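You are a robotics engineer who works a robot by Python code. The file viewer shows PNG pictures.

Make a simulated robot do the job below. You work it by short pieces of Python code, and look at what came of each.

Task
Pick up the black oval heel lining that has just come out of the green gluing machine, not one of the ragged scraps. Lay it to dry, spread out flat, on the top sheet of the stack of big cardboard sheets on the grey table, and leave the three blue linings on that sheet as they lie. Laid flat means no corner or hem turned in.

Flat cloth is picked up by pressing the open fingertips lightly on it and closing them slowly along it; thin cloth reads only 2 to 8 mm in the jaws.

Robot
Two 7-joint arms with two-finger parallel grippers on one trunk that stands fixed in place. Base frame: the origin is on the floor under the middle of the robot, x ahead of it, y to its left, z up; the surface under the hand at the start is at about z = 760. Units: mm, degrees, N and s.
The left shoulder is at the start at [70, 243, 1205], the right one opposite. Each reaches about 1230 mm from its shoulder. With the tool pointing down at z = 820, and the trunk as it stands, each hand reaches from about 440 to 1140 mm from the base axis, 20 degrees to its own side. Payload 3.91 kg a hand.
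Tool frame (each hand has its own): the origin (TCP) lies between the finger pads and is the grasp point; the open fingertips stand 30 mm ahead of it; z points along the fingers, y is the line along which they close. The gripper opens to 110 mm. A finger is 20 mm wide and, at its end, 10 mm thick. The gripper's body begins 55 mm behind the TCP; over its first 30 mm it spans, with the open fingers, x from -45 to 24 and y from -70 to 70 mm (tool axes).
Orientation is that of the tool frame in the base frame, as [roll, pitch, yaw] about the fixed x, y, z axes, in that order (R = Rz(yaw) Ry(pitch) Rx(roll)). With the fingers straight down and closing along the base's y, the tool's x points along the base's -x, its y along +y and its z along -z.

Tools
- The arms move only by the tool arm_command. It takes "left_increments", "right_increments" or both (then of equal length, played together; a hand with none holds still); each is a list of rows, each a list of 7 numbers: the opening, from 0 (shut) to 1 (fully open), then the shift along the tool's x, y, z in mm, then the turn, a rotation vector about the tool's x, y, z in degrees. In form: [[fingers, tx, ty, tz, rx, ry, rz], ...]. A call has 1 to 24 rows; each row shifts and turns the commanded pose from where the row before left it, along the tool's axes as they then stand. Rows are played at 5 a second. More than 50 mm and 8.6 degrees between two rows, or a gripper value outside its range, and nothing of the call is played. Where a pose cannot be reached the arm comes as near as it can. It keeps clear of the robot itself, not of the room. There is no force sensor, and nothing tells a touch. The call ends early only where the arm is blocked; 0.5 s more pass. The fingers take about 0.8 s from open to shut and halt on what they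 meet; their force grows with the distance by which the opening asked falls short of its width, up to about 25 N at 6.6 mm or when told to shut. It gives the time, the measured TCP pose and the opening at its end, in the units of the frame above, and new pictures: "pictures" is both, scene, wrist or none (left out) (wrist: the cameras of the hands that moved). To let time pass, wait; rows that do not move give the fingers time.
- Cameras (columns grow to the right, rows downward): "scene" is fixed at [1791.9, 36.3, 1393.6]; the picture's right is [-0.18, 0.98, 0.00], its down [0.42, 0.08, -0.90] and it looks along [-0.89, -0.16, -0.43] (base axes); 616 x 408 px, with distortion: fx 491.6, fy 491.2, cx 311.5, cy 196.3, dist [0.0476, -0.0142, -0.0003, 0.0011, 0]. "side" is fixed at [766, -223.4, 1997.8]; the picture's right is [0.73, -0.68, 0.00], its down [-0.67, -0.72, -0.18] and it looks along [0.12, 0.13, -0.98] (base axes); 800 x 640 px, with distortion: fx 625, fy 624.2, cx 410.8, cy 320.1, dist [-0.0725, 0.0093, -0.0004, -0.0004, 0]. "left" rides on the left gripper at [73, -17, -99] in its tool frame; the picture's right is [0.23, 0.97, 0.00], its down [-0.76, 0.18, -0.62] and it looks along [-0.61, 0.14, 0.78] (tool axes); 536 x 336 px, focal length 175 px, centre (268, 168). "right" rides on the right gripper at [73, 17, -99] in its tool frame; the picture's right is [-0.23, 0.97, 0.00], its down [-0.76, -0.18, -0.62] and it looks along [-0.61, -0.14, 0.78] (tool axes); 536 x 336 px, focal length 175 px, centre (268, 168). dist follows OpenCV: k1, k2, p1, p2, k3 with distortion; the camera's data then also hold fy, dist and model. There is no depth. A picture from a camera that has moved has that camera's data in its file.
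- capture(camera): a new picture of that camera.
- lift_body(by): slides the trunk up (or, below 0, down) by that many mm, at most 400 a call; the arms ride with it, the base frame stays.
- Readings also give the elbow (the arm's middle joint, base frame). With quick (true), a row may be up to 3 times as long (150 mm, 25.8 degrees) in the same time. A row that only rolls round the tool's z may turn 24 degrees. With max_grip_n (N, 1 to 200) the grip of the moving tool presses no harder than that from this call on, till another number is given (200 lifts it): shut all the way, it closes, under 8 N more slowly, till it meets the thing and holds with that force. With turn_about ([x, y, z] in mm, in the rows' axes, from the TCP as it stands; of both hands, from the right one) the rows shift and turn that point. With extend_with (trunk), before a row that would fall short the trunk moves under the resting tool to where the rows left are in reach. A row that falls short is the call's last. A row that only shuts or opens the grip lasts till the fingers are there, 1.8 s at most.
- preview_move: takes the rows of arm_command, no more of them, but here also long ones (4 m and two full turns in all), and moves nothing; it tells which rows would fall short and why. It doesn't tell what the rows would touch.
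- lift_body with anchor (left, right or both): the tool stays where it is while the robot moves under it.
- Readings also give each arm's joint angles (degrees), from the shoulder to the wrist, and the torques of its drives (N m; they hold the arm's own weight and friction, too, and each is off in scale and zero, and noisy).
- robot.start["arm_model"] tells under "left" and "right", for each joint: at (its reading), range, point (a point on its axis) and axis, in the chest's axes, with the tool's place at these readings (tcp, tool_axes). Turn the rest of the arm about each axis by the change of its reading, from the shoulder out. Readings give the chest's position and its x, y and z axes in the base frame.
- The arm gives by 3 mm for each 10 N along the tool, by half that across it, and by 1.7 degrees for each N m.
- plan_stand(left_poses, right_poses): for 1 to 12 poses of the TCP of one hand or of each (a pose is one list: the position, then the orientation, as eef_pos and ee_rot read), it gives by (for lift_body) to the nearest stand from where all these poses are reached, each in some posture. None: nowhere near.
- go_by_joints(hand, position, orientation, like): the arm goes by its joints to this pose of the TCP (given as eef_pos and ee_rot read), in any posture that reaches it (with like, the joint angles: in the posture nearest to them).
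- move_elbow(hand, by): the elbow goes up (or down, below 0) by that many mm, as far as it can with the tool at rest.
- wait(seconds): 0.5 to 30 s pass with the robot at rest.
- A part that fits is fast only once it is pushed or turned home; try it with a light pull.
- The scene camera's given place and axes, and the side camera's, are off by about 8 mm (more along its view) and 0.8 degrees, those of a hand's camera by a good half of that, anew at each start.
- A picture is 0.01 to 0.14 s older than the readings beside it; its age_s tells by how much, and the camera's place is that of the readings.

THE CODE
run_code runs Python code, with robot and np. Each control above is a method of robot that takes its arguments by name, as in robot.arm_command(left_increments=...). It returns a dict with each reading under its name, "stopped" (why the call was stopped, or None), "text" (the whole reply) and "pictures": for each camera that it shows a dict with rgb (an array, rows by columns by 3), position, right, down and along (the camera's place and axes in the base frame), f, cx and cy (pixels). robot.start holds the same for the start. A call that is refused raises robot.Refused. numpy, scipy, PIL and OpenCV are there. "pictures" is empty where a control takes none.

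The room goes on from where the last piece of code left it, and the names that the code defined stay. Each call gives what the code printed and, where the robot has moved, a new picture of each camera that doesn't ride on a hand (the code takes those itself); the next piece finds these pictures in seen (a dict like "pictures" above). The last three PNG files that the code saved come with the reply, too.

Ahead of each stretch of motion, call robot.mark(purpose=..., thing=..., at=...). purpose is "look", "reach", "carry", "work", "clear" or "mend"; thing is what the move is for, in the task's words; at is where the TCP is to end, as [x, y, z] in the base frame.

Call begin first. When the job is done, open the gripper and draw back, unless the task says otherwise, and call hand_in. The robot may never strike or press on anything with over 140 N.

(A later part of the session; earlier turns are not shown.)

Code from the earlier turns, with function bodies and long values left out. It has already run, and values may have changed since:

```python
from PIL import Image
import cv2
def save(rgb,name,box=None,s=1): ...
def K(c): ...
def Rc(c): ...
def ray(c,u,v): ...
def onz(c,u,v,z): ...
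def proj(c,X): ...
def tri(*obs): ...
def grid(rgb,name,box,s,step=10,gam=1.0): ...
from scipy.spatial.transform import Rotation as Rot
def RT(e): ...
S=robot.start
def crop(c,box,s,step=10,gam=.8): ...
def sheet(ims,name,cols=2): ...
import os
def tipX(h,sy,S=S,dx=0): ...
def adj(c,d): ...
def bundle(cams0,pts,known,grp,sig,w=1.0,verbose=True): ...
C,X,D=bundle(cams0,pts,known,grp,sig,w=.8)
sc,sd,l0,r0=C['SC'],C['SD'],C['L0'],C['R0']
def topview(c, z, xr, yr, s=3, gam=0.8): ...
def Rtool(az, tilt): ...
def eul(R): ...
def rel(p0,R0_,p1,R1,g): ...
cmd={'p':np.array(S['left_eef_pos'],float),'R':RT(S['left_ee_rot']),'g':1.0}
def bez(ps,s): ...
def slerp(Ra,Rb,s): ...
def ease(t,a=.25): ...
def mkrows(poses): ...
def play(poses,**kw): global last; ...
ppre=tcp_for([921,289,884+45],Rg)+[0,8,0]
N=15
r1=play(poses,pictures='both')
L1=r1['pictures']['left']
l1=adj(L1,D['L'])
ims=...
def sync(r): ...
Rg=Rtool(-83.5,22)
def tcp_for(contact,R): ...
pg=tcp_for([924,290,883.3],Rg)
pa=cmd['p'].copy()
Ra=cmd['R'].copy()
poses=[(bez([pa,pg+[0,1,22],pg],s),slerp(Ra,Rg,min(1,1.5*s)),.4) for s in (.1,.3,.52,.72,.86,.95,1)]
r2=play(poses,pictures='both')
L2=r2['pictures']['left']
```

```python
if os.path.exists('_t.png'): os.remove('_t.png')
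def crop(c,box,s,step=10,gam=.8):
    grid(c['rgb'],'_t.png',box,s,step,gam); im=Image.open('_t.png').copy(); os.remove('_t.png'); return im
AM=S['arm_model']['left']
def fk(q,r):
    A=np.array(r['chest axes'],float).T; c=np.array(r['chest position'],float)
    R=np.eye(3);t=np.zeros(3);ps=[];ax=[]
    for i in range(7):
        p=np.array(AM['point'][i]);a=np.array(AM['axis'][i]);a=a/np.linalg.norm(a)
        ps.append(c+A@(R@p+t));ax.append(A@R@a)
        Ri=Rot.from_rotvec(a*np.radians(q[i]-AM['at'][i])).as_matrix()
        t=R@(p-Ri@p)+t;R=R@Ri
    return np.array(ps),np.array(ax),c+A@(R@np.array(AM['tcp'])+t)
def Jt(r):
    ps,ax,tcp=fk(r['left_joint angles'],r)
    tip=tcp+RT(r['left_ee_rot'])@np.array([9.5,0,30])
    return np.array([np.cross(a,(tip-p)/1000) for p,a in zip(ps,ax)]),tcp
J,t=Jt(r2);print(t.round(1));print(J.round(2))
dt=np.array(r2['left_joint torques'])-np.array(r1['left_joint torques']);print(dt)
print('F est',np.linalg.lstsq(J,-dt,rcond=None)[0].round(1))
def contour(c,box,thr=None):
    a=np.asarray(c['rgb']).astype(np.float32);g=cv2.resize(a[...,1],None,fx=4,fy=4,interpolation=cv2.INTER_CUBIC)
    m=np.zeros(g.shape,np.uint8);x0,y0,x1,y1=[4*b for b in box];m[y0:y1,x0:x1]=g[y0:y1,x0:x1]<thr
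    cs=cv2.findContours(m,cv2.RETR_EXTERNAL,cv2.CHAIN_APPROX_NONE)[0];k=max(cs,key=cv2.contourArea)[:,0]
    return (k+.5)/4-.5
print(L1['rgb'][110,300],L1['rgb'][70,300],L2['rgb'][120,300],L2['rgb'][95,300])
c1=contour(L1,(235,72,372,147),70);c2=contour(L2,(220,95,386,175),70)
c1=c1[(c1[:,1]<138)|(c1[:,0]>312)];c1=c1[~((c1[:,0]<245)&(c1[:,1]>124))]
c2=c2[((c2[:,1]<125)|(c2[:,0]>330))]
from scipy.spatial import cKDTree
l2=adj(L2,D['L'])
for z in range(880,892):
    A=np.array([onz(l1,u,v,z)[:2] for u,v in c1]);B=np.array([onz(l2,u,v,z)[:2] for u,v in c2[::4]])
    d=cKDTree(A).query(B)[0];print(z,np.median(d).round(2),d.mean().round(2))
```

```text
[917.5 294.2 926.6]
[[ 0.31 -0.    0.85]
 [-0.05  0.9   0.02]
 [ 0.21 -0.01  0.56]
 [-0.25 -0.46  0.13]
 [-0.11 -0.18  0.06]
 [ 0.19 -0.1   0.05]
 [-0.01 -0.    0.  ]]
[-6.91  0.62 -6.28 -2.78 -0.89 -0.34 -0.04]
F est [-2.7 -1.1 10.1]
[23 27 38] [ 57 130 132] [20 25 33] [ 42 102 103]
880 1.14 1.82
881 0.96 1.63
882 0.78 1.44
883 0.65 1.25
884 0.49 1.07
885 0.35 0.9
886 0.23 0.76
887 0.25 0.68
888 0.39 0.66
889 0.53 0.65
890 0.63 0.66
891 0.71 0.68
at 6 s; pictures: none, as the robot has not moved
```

```python
robot.mark(purpose='reach',thing='black oval heel lining',at=[float(v) for v in cmd['p']])
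p=cmd['p'].copy();R=cmd['R'].copy()
poses=[(p,R,float(g)) for g in np.linspace(.4,0,11)[1:]]+[(p,R,0.)]
r3=play(poses,pictures='both')
L3=r3['pictures']['left'];grid(L3['rgb'],'a.png',(160,60,420,240),4.5,gam=.55)
sheet([crop(r3['pictures']['scene'],(510,190,616,310),6),crop(robot.capture(camera='side')['pictures']['side'],(220,110,326,230),6)],'c.png')
```

```text
rows 11 max step 0.0 0.0
stopped None t 9.2 pos [926.4, 293.6, 918.4] err [2.7 1.3 4. ] rot err [-0.41  0.05 -0.24] gap 2.6
q [70.9, 44.2, -70.2, 78.3, 93.1, -79.4, -53.7] tau [54.85, 9.87, 17.87, 6.44, 0.16, -0.3, 0.24] elbow [463.1, 593.2, 1084.0] chest [10.3, 0.1, 1205.9]
at 9 s; pictures: scene, side, a.png, c.png
```

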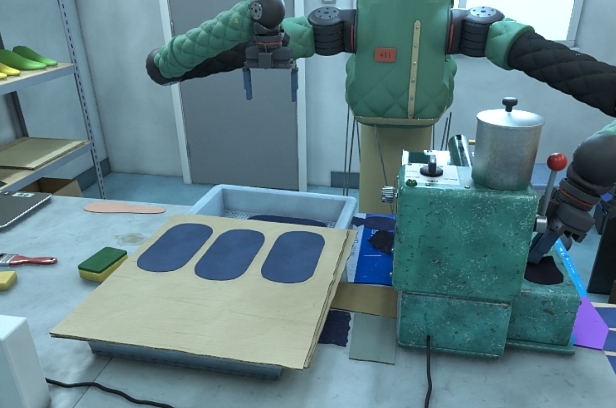

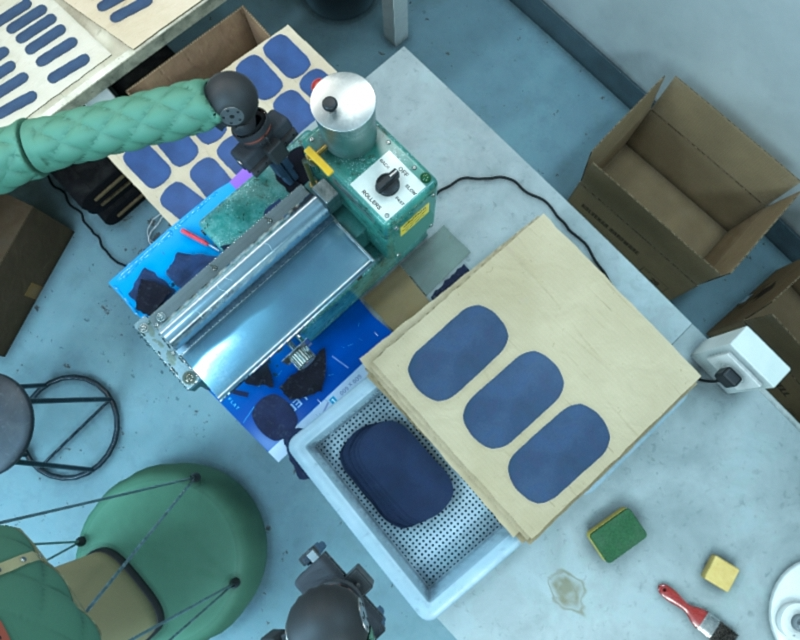

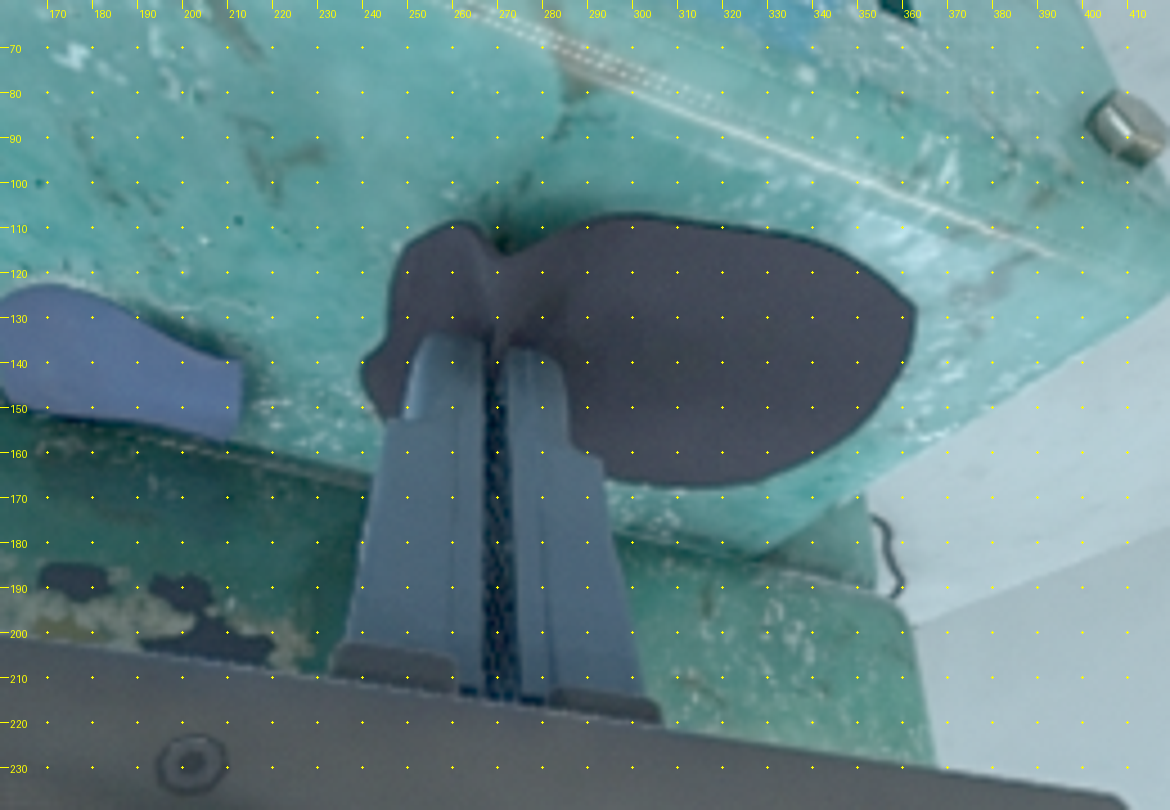

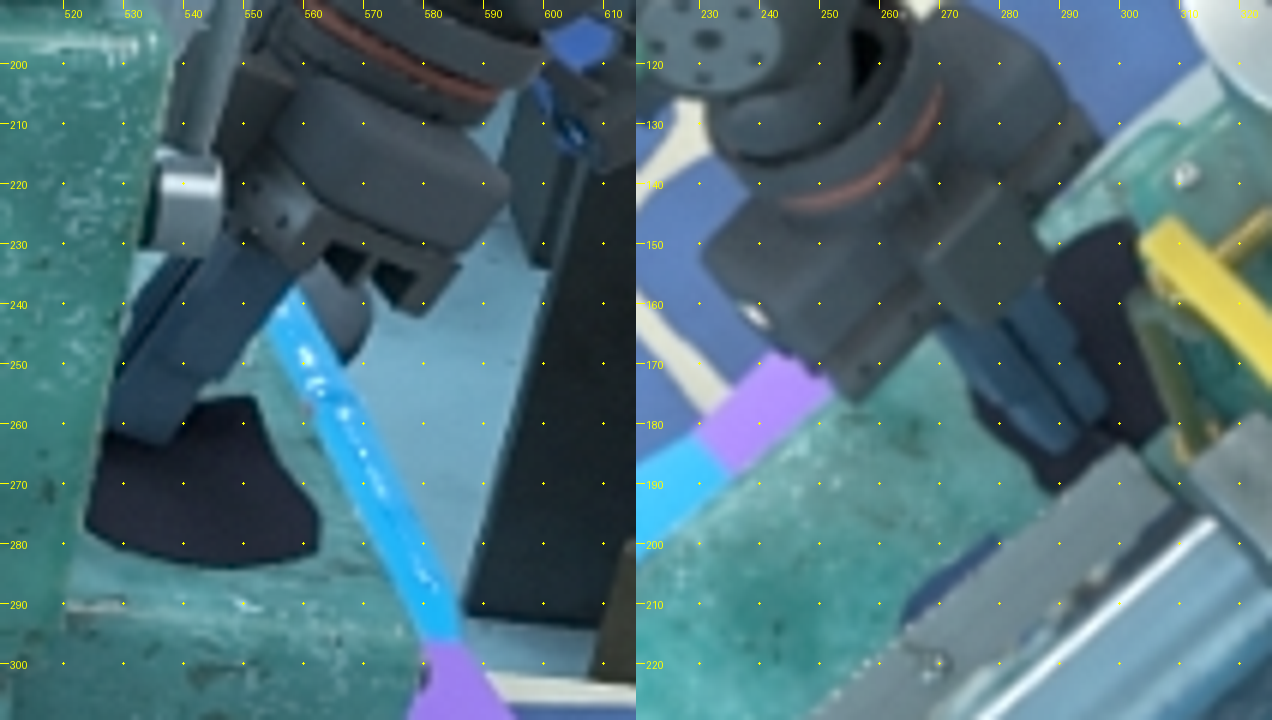

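```python
robot.mark(purpose='carry',thing='black oval heel lining',at=[1085.,-215.,885.])
pa=cmd['p'].copy();Ra=cmd['R'].copy()
pl=np.array([895,300,1065.])
N=9
poses=[(bez([pa,pa+[0,8,90],pl],ease(i/N,.35)),Ra,0.) for i in range(1,N+1)]
r4=play(poses,pictures='both')
L4=r4['pictures']['left'];grid(L4['rgb'],'a.png',(160,20,420,240),4.5,gam=.55)
sheet([crop(r4['pictures']['scene'],(510,130,616,310),6),crop(robot.capture(camera='side')['pictures']['side'],(200,80,326,260),6)],'c.png')
```

```text
rows 9 max step 27.6 0.0
stopped None t 11.3 pos [896.9, 301.8, 1063.3] err [ 1.9  1.8 -1.7] rot err [-0.31  0.06 -0.24] gap 2.5
q [78.8, 47.6, -67.7, 84.5, 97.4, -87.9, -47.8] tau [60.29, 6.35, 23.82, 5.13, 0.76, 0.07, 0.02] elbow [456.4, 617.5, 1140.6] chest [11.0, 0.8, 1203.6]
at 11 s; pictures: scene, side, a.png, c.png
```

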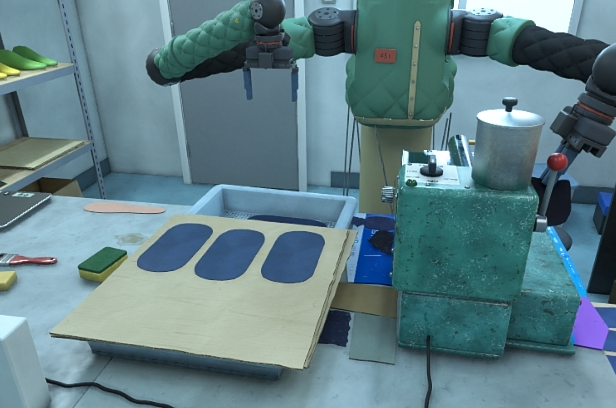

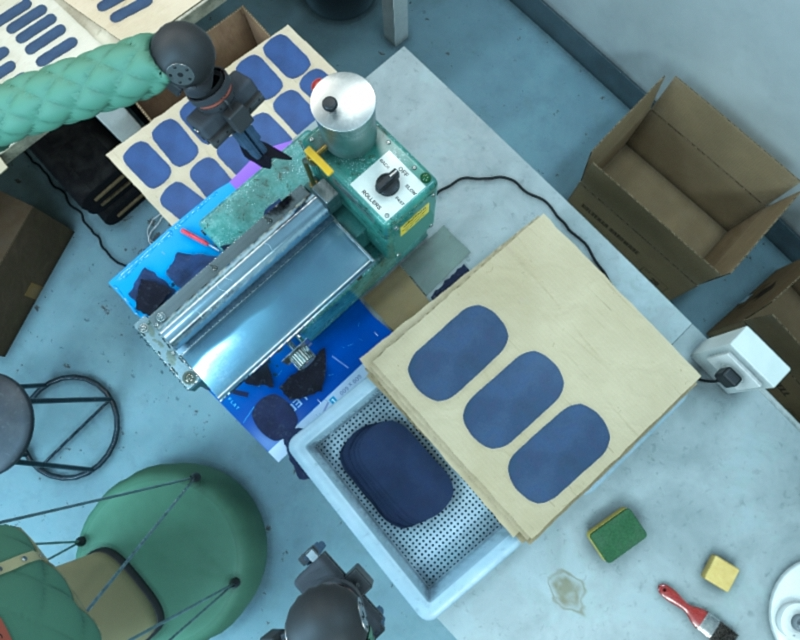

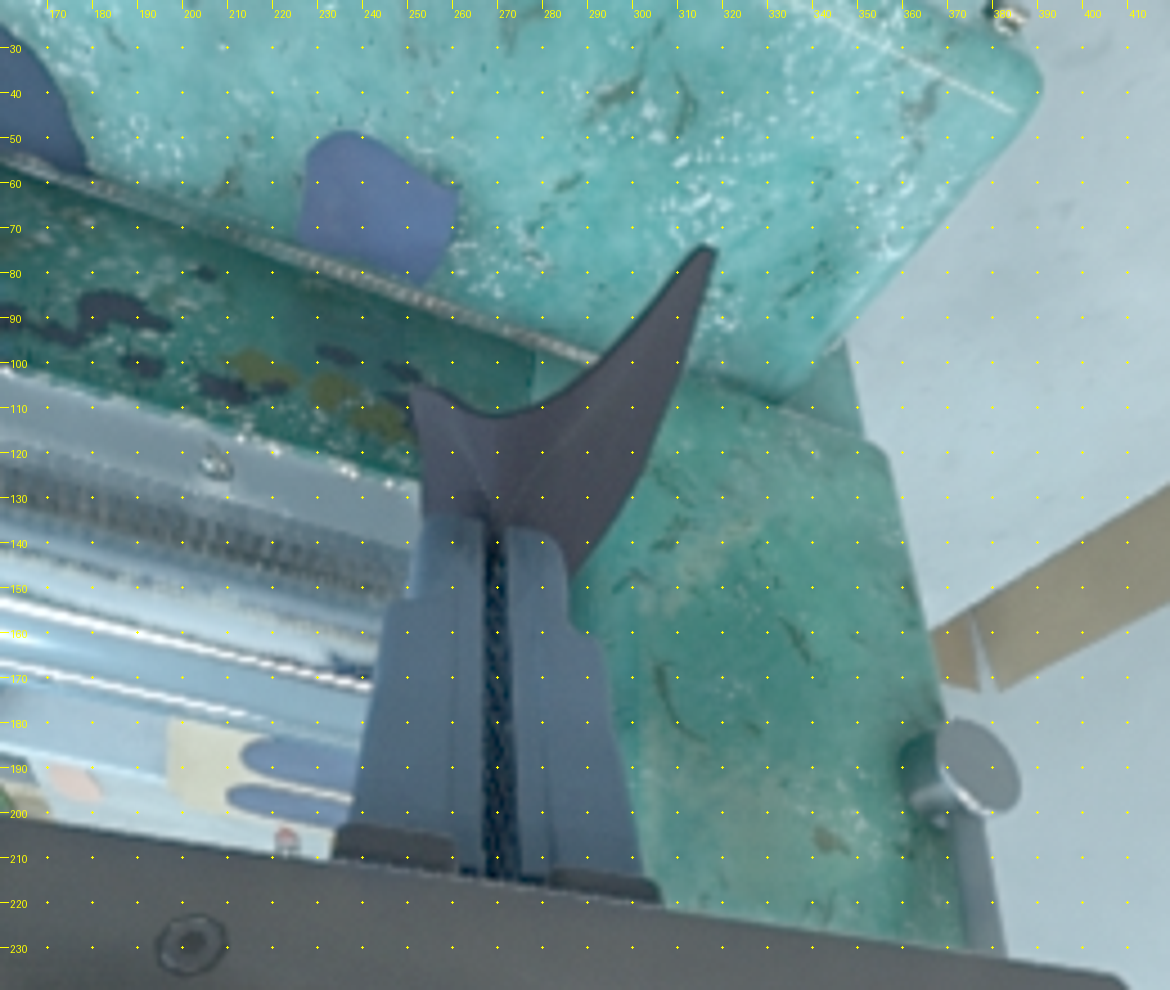

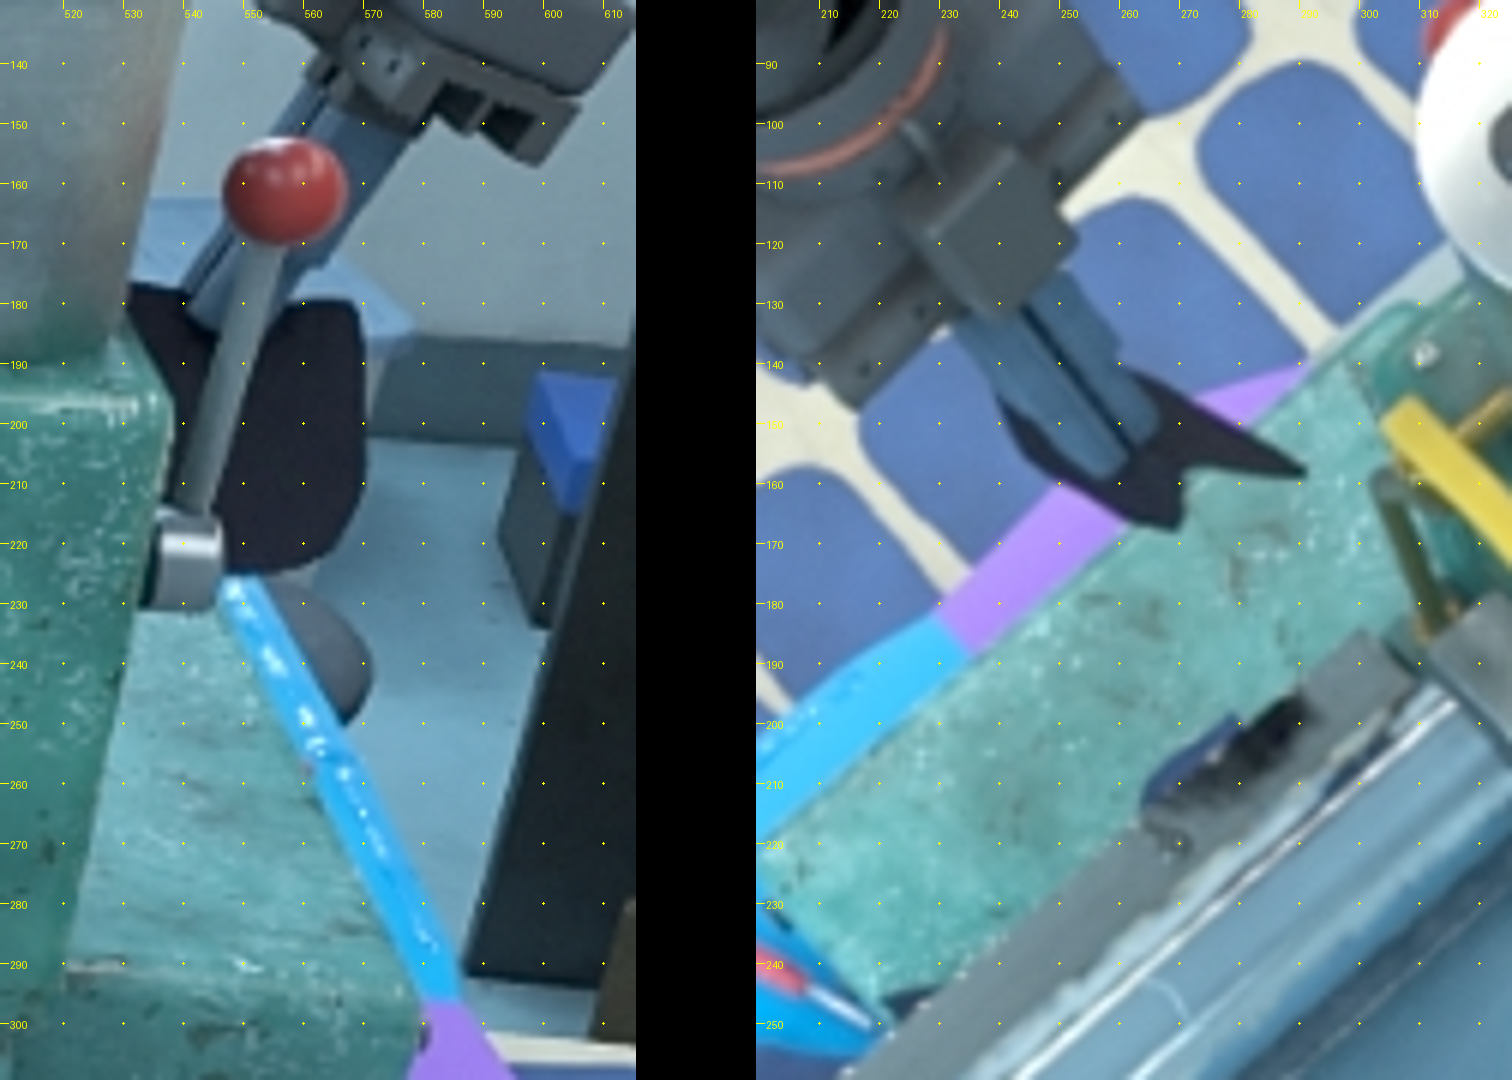

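```python
sync(r4)
print('crate far bottom',onz(sc,92,352,760).round(),onz(sc,278,379,760).round())
for az,t in [(-20,26),(-20,28),(-20,30),(-15,28),(-15,30),(-15,32)]:
    Rp=Rtool(az,t);pp=tcp_for([1104,-212,853],Rp)
    m=np.array([820,50,1160.])
    w=pp-Rp[:,2]*190
    print(az,t,np.linalg.norm(w-[70,243,1205]).round(),robot.preview_move(left_increments=[rel(cmd['p'],cmd['R'],m,Rp,0),rel(m,Rp,pp,Rp,0)])['text'])
Rp=Rtool(-17,30);pp=tcp_for([1104,-212,854],Rp);ph=pp+Rp[:,1]*36+[0,0,97]
from scipy.interpolate import CubicSpline
W=np.array([cmd['p'],[850,280,1125],[815,190,1162],[820,50,1165],[900,-85,1125],[1030,-160,1055],ph])
u=np.r_[0,np.cumsum(np.linalg.norm(np.diff(W,axis=0),axis=1))];cs=CubicSpline(u/u[-1],W,bc_type='natural')
N=24;carry=[]
for i in range(1,N+1):
    s=ease(i/N,.22);k=np.clip((s-.05)/.8,0,1);k=k*k*(3-2*k)
    carry.append((cs(s),Rtool(-83.5+(83.5-17)*k,22+8*k),0.))
    print(cs(s).round(),round(-83.5+66.5*k))
print(robot.preview_move(left_increments=mkrows(carry))['text'])
```

```text
crate far bottom [1175. -503.  760.] [1181. -150.  760.]
-20 26 1053.0 left hand would fall short: row 2 (row 2: the arm is stretched; short by 13.0 mm and 0.0 degrees; the last pose is in reach with the trunk moved by -100.0 mm; with extend_with the robot looks for a place from which the rows are in reach)
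-20 28 1046.0 left hand would fall short: row 2 (row 2: the arm is stretched; short by 5.0 mm and 0.0 degrees; the last pose is in reach with the trunk moved by -50.0 mm; with extend_with the robot looks for a place from which the rows are in reach)
-20 30 1040.0 every row is in reach
-15 28 1047.0 left hand would fall short: row 2 (row 2: the arm is stretched; short by 5.0 mm and 0.0 degrees; the last pose is in reach with the trunk moved by -50.0 mm; with extend_with the robot looks for a place from which the rows are in reach)
-15 30 1041.0 every row is in reach
-15 32 1035.0 every row is in reach
[ 894.  301. 1067.] -84
[ 887.  300. 1076.] -84
[ 876.  296. 1092.] -84
[ 860.  289. 1113.] -83
[ 843.  271. 1134.] -82
[ 827.  238. 1150.] -79
[ 816.  197. 1161.] -75
[ 811.  155. 1167.] -70
[ 810.  114. 1169.] -64
[ 815.   74. 1168.] -57
[ 824.   35. 1163.] -51
[ 839.   -2. 1155.] -44
[ 859.  -36. 1145.] -38
[ 883.  -68. 1133.] -32
[ 911.  -95. 1120.] -26
[ 942. -119. 1106.] -22
[ 975. -138. 1089.] -19
[1008. -152. 1070.] -17
[1039. -163. 1048.] -17
[1065. -169. 1025.] -17
[1084. -172. 1006.] -17
[1097. -174.  993.] -17
[1106. -175.  984.] -17
[1108. -176.  981.] -17
rows 24 max step 43.0 6.7
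every row is in reach
at 11 s; pictures: scene, side
```

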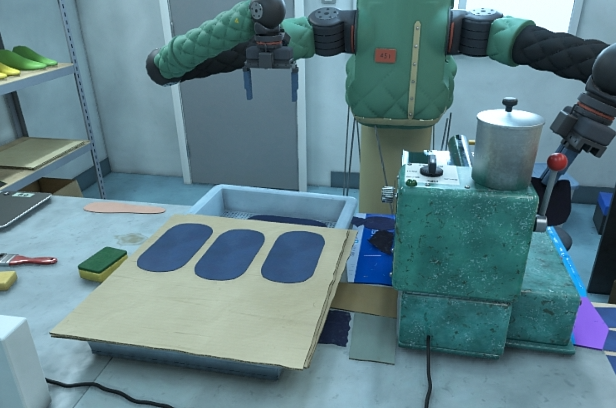

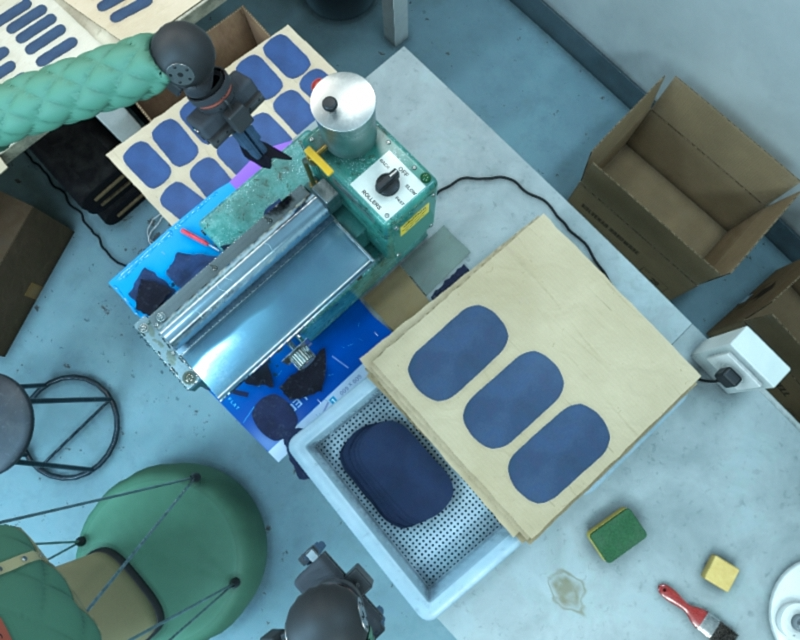

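```python
AZ,TI=-15,33
Rp=Rtool(AZ,TI);pin=np.array([1099,-209,854.]);pp=tcp_for(pin,Rp);ph=pp+Rp[:,1]*34+[0,0,97]
print(np.linalg.norm(pp-Rp[:,2]*190-[70,243,1205]).round())
W=np.array([cmd['p'],[850,280,1125],[815,190,1162],[820,50,1165],[900,-85,1125],[1025,-157,1055],ph])
u=np.r_[0,np.cumsum(np.linalg.norm(np.diff(W,axis=0),axis=1))];cs=CubicSpline(u/u[-1],W,bc_type='natural')
N=24;carry=[]
for i in range(1,N+1):
    s=ease(i/N,.22);k=np.clip((s-.05)/.8,0,1);k=k*k*(3-2*k)
    carry.append((cs(s),Rtool(-83.5+(83.5+AZ)*k,22+(TI-22)*k),0.))
pv=robot.preview_move(left_increments=mkrows(carry))['text'];print(pv)
assert 'every row' in pv
robot.mark(purpose='carry',thing='black oval heel lining',at=[float(v) for v in pp])
r5=play(carry,pictures='both')
L5=r5['pictures']['left'];save((np.asarray(L5['rgb'])/255.)**.75*255,'a.png',s=2.4)
SD5=robot.capture(camera='side')['pictures']['side'];SC5=r5['pictures']['scene']
sheet([crop(SC5,(190,170,340,350),5),crop(SD5,(440,220,590,400),5)],'c.png')
```

```text
1026.0
rows 24 max step 42.6 6.9
every row is in reach
rows 24 max step 42.6 6.9
stopped None t 16.7 pos [1103.1, -173.6, 980.7] err [ 3.2  0.4 -0.4] rot err [ 0.08 -0.02 -0.15] gap 2.5
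q [82.1, -3.3, -77.7, 41.5, 57.9, -63.2, 32.4] tau [77.67, -2.63, 16.0, 7.84, 0.0, 0.45, 0.22] elbow [602.2, 176.2, 1138.9] chest [12.2, -5.8, 1205.5]
at 17 s; pictures: scene, side, a.png, c.png
```

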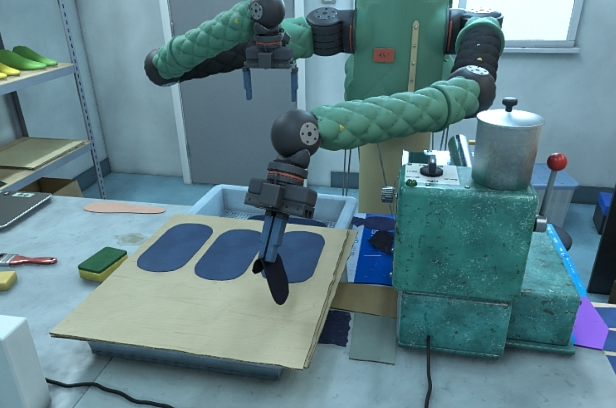

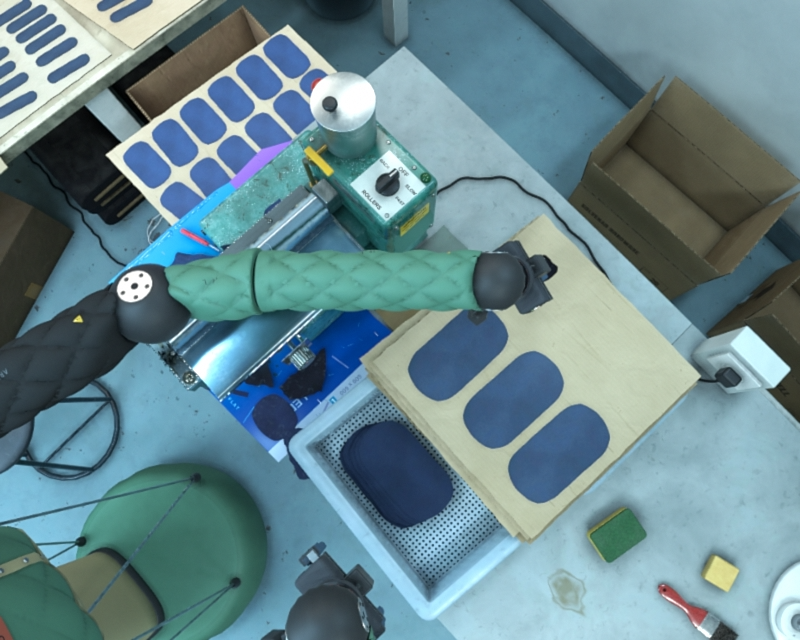

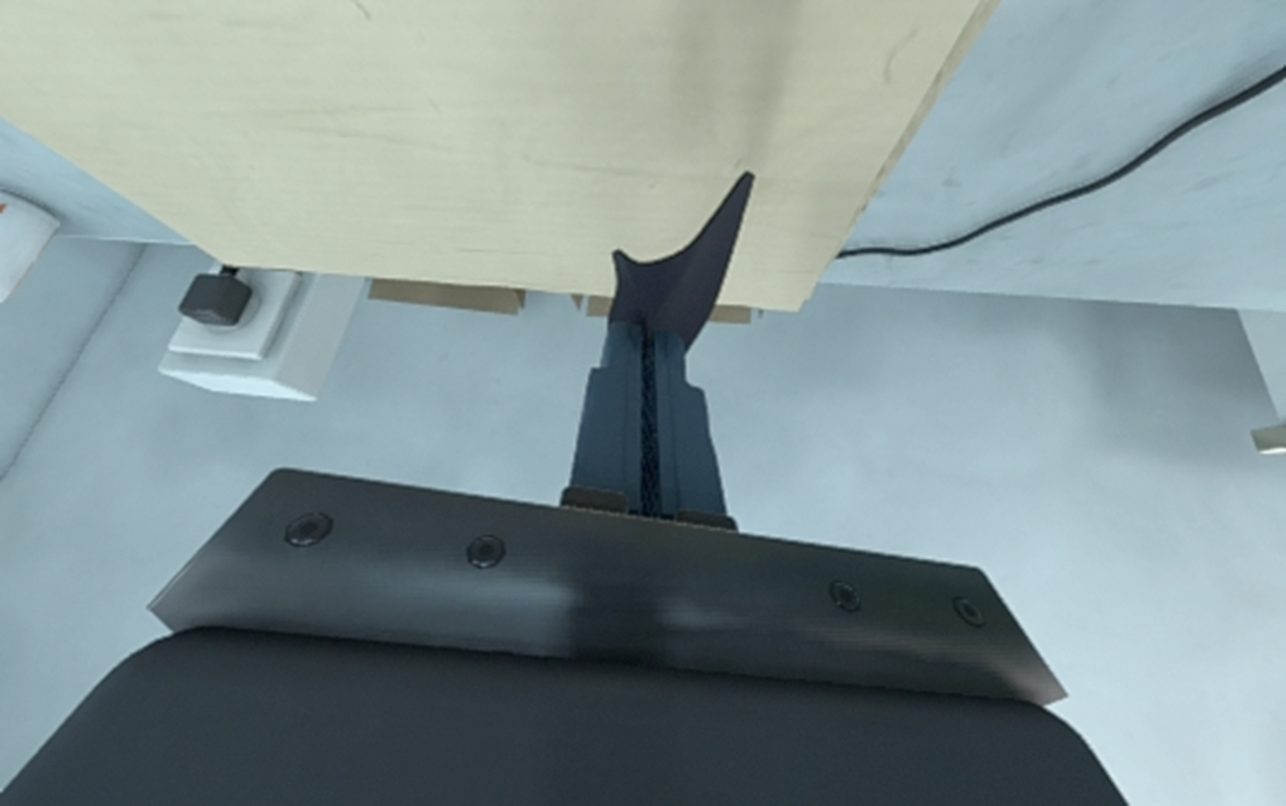

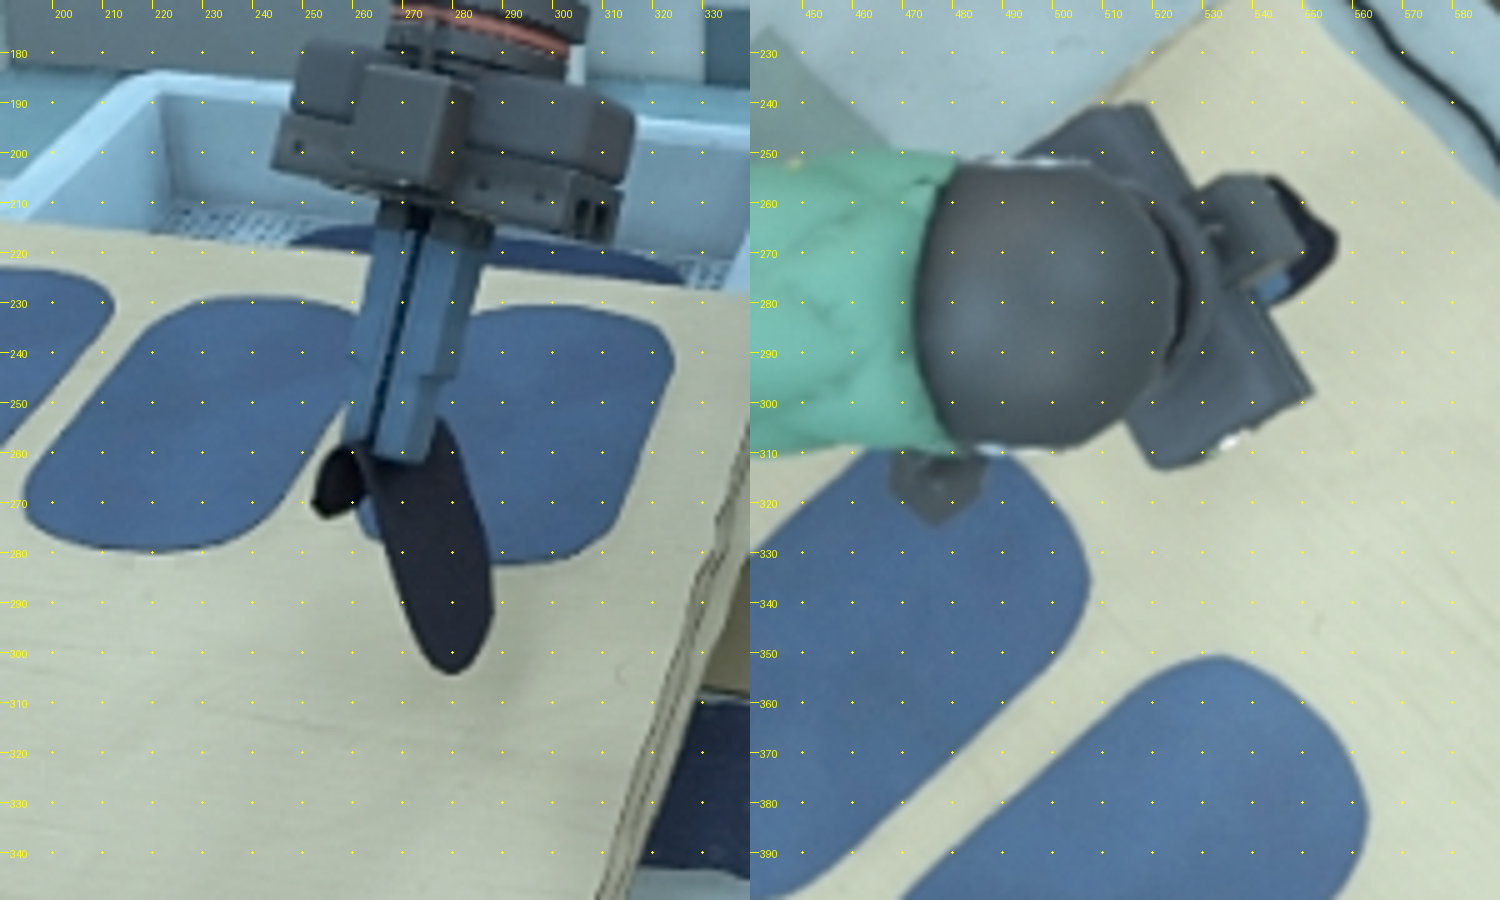

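```python
l5=adj(L5,D['L'])
grid(L5['rgb'],'a.png',(220,0,430,160),5.5,gam=.9)
print('tip',np.array(r5['left_eef_pos'])+RT(r5['left_ee_rot'])@[9.5,0,29.7])
print('flap end',tri((sc,280,304),(l5,312.5,72)))
print('short end',tri((sc,254,272.5),(l5,257,104)))
print('cFL',tri((sc,302.5,368),(sd,543,213.5),(l5,333,129.5)),'cFR',tri((sd,700.5,376),(sc,49.5,332.5),(l5,93,110)))
print('cFL',tri((sd,543,213.5),(l5,333,129.5)),'cFR',tri((sd,700.5,376),(l5,93,110)))
print('mark',tri((sc,313,305),(l5,369,30)))
sheet([topview(c,852,(1000,1260),(-330,-50),s=2.2,gam=1.6) for c in (sd,sc,l5)],'b.png',3)
```

```text
tip [1111.03481715 -175.7021267   950.61745124]
flap end (array([1118.8, -150.1,  870. ]), [7.6, 7.6])
short end (array([1110. , -197.3,  920.8]), [7.3, 7.3])
cFL (array([1241.8,  -91.1,  852.8]), [1.5, 1.7, 3.1]) cFR (array([1233.5, -523.1,  852.7]), [0.4, 1.4, 1.2])
cFL (array([1241.6,  -90.4,  852.8]), [2.4, 2.4]) cFR (array([1233.1, -523.2,  853.8]), [0.4, 0.4])
mark (array([1088.9, -103.3,  852.4]), [2.0, 2.0])
at 17 s; pictures: a.png, b.png
```

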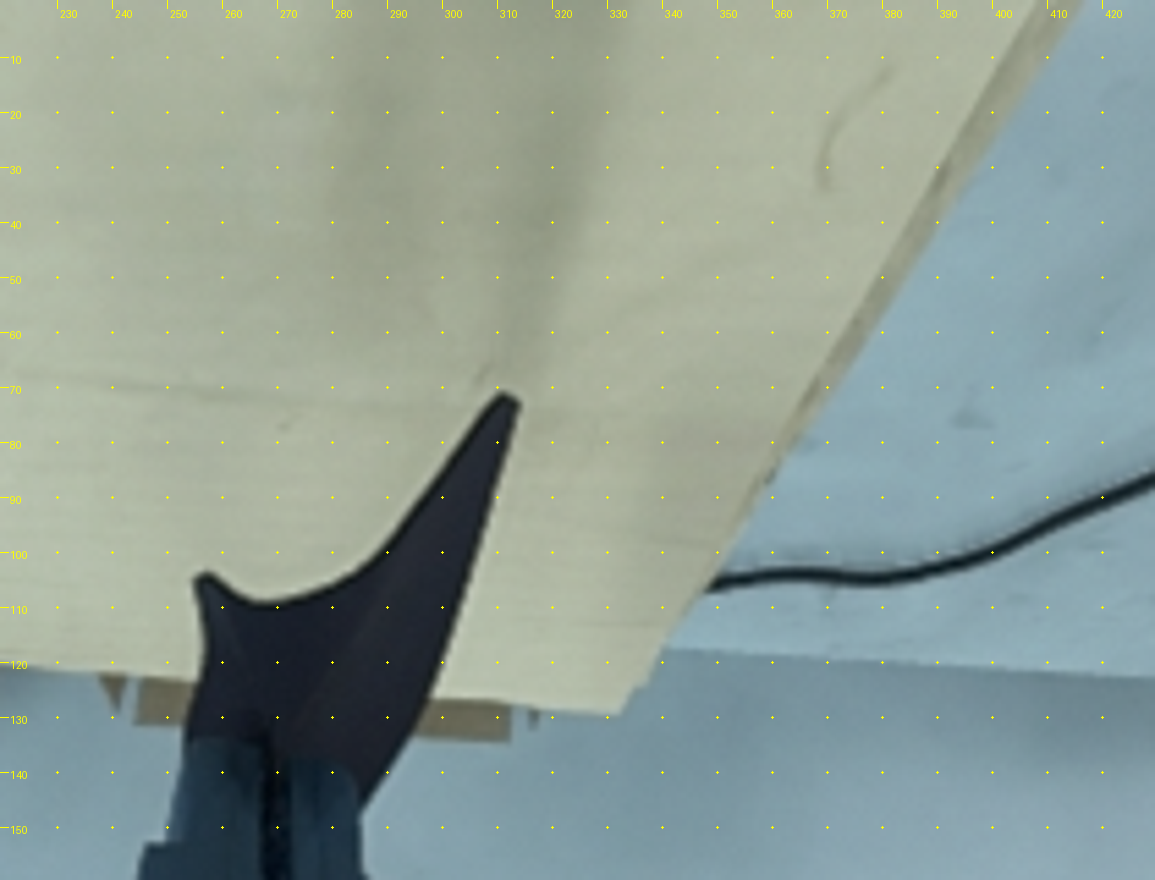

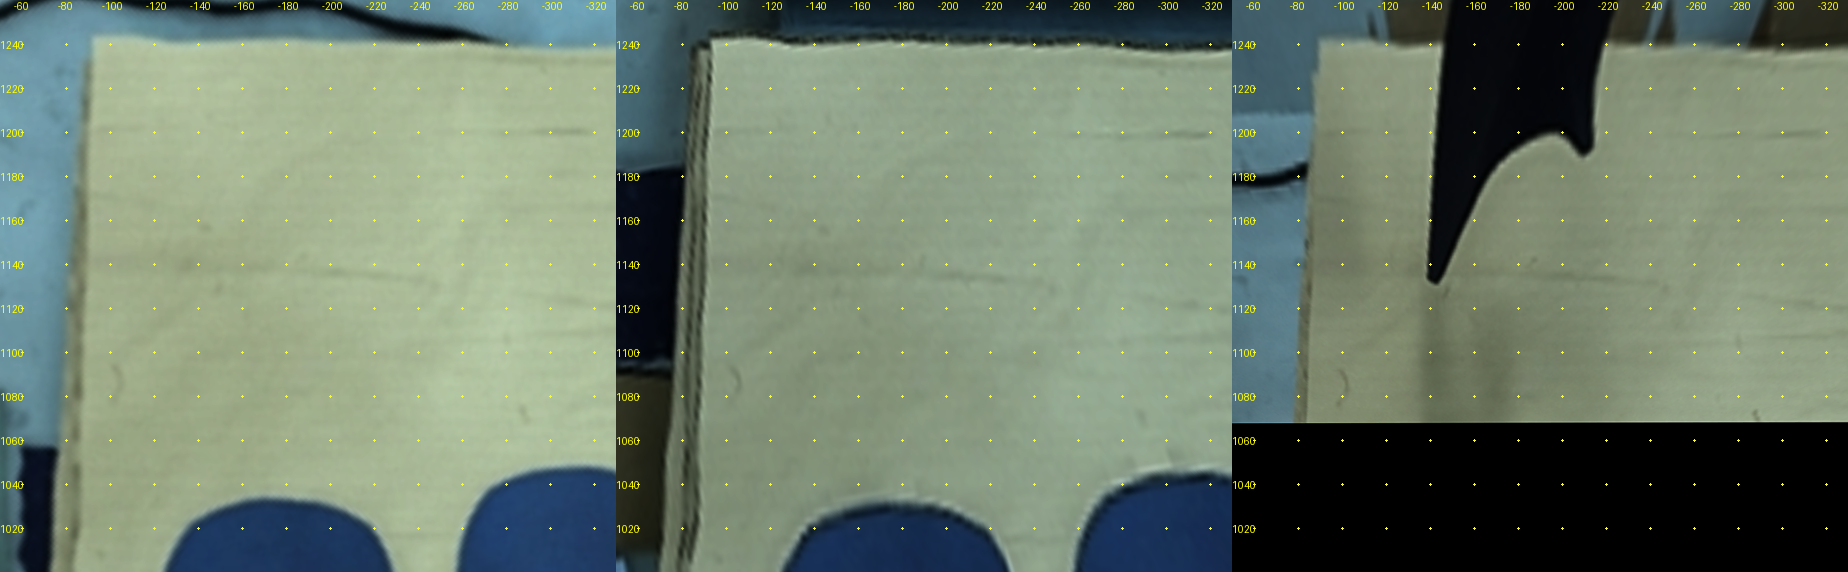

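```python
sync(r5)
tip0=cmd['p']+cmd['R']@[9.5,0,29.7];ey=Rp[:,1];Ra=cmd['R'].copy()
hd=[(95,0),(87,1),(77,5),(67,14),(57,24),(47,33),(37,39),(28,42),(20,43),(13,43),(7.5,43),(4,43),(2.2,43)]
poses=[]
for i,(h,d) in enumerate(hd):
    c=tip0-ey*d;c[2]=852.5+h;R=slerp(Ra,Rp,min(1,(i+1)/4));poses.append((tcp_for(c,R),R,0.))
pv=robot.preview_move(left_increments=mkrows(poses))['text'];print(pv)
assert 'every row' in pv
robot.mark(purpose='carry',thing='black oval heel lining',at=[float(v) for v in poses[-1][0]])
r6=play(poses,pictures='both')
print('tip',np.array(r6['left_eef_pos'])+RT(r6['left_ee_rot'])@[9.5,0,29.7])
L6=r6['pictures']['left'];grid(L6['rgb'],'a.png',(160,60,420,240),4.5,gam=.65)
SC6=r6['pictures']['scene']
sheet([crop(SC6,(190,230,330,360),7)],'c.png',1)
```

```text
rows 13 max step 14.1 0.0
every row is in reach
rows 13 max step 14.1 0.0
stopped None t 19.4 pos [1089.9, -216.9, 888.0] err [-2.1 -1.8  3.2] rot err [ 0.08 -0.02 -0.15] gap 2.5
q [77.5, -8.6, -79.8, 34.6, 55.3, -57.3, 33.3] tau [68.98, -6.4, 11.5, 7.52, 0.31, -0.38, 0.26] elbow [589.8, 125.9, 1097.9] chest [11.4, -5.1, 1205.4]
tip [1097.83481715 -219.0021267   857.91745124]
at 19 s; pictures: scene, side, a.png, c.png
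```

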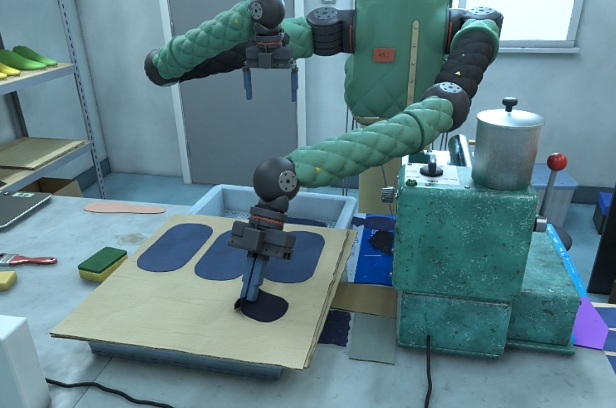

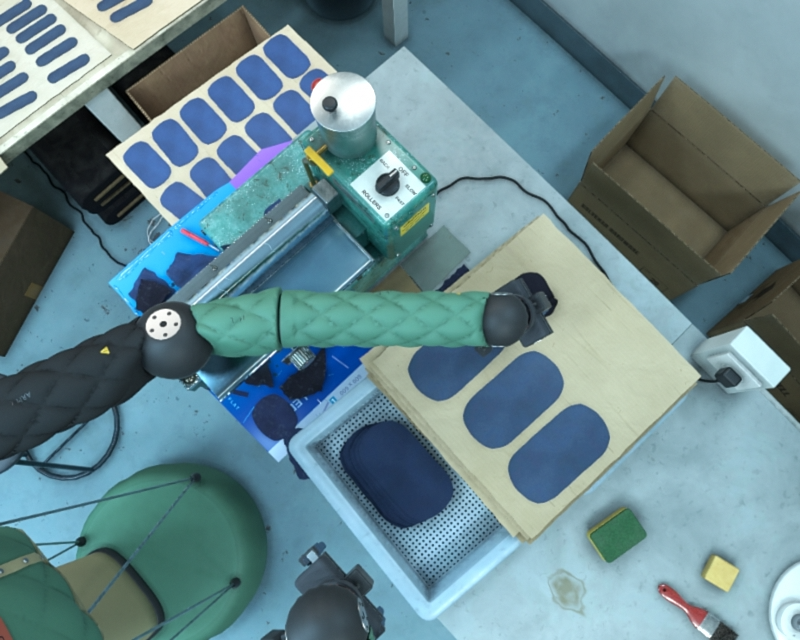

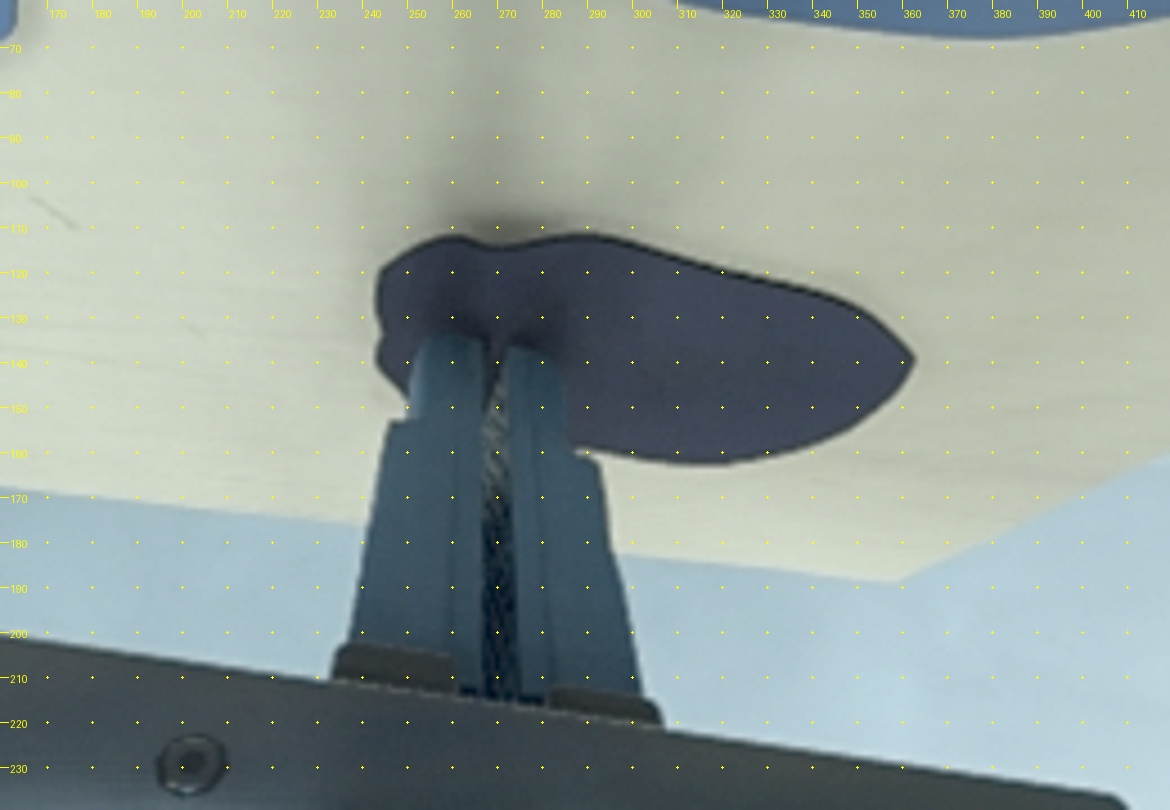

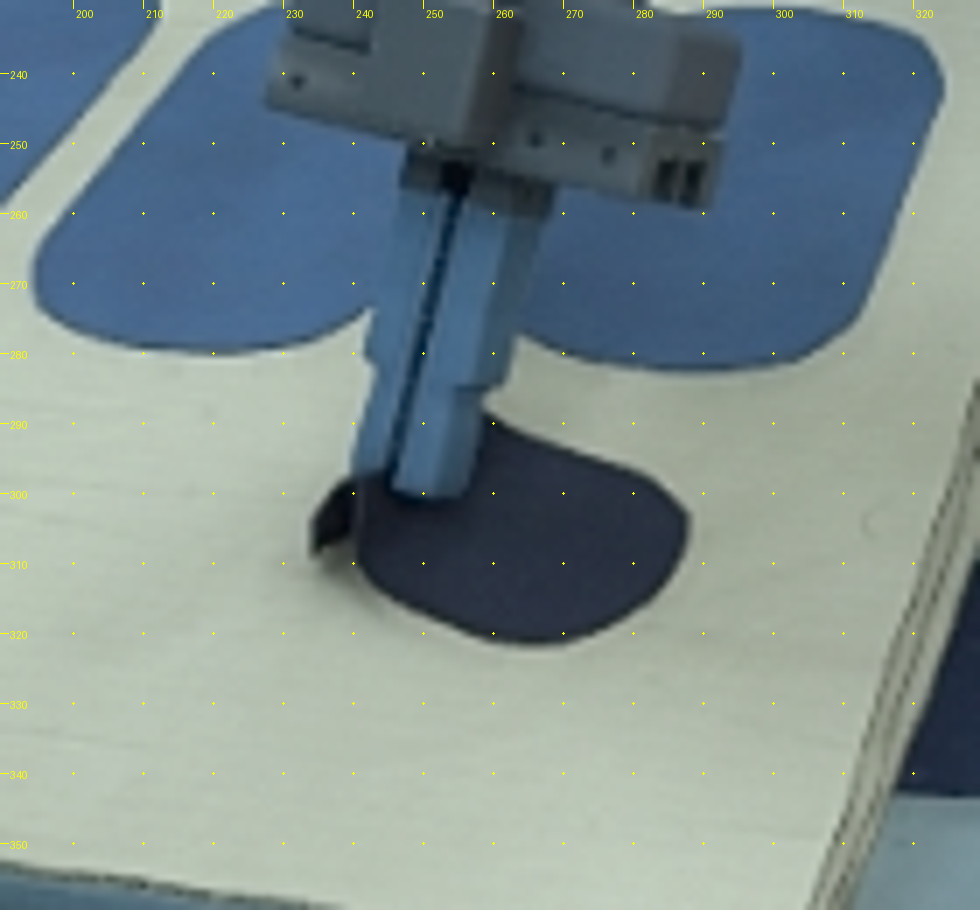

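```python
robot.mark(purpose='carry',thing='black oval heel lining',at=[float(v) for v in cmd['p']])
p=cmd['p'].copy();R=cmd['R'].copy()
poses=[(p+[0,0,.5*min(1,(i+1)/3)],R,float(g)) for i,g in enumerate(np.linspace(.06,.39,9))]
r7=play(poses,pictures='both')
print('tip',np.array(r7['left_eef_pos'])+RT(r7['left_ee_rot'])@[9.5,0,29.7])
L7=r7['pictures']['left'];grid(L7['rgb'],'a.png',(160,60,420,240),4.5,gam=.65)
sheet([crop(r7['pictures']['scene'],(190,230,330,360),7)],'c.png',1)
```

```text
rows 9 max step 0.2 0.0
stopped None t 22.0 pos [1090.2, -217.4, 885.9] err [-1.8 -2.3  0.6] rot err [0.13 0.17 0.25] gap 42.7
q [77.5, -9.0, -79.4, 33.8, 55.5, -57.5, 32.9] tau [71.81, -6.48, 12.39, 6.9, 0.05, 0.1, 0.13] elbow [586.1, 123.6, 1100.1] chest [11.4, -5.1, 1205.3]
tip [1098.04772704 -219.41984391  855.7889819 ]
at 22 s; pictures: scene, side, a.png, c.png
```

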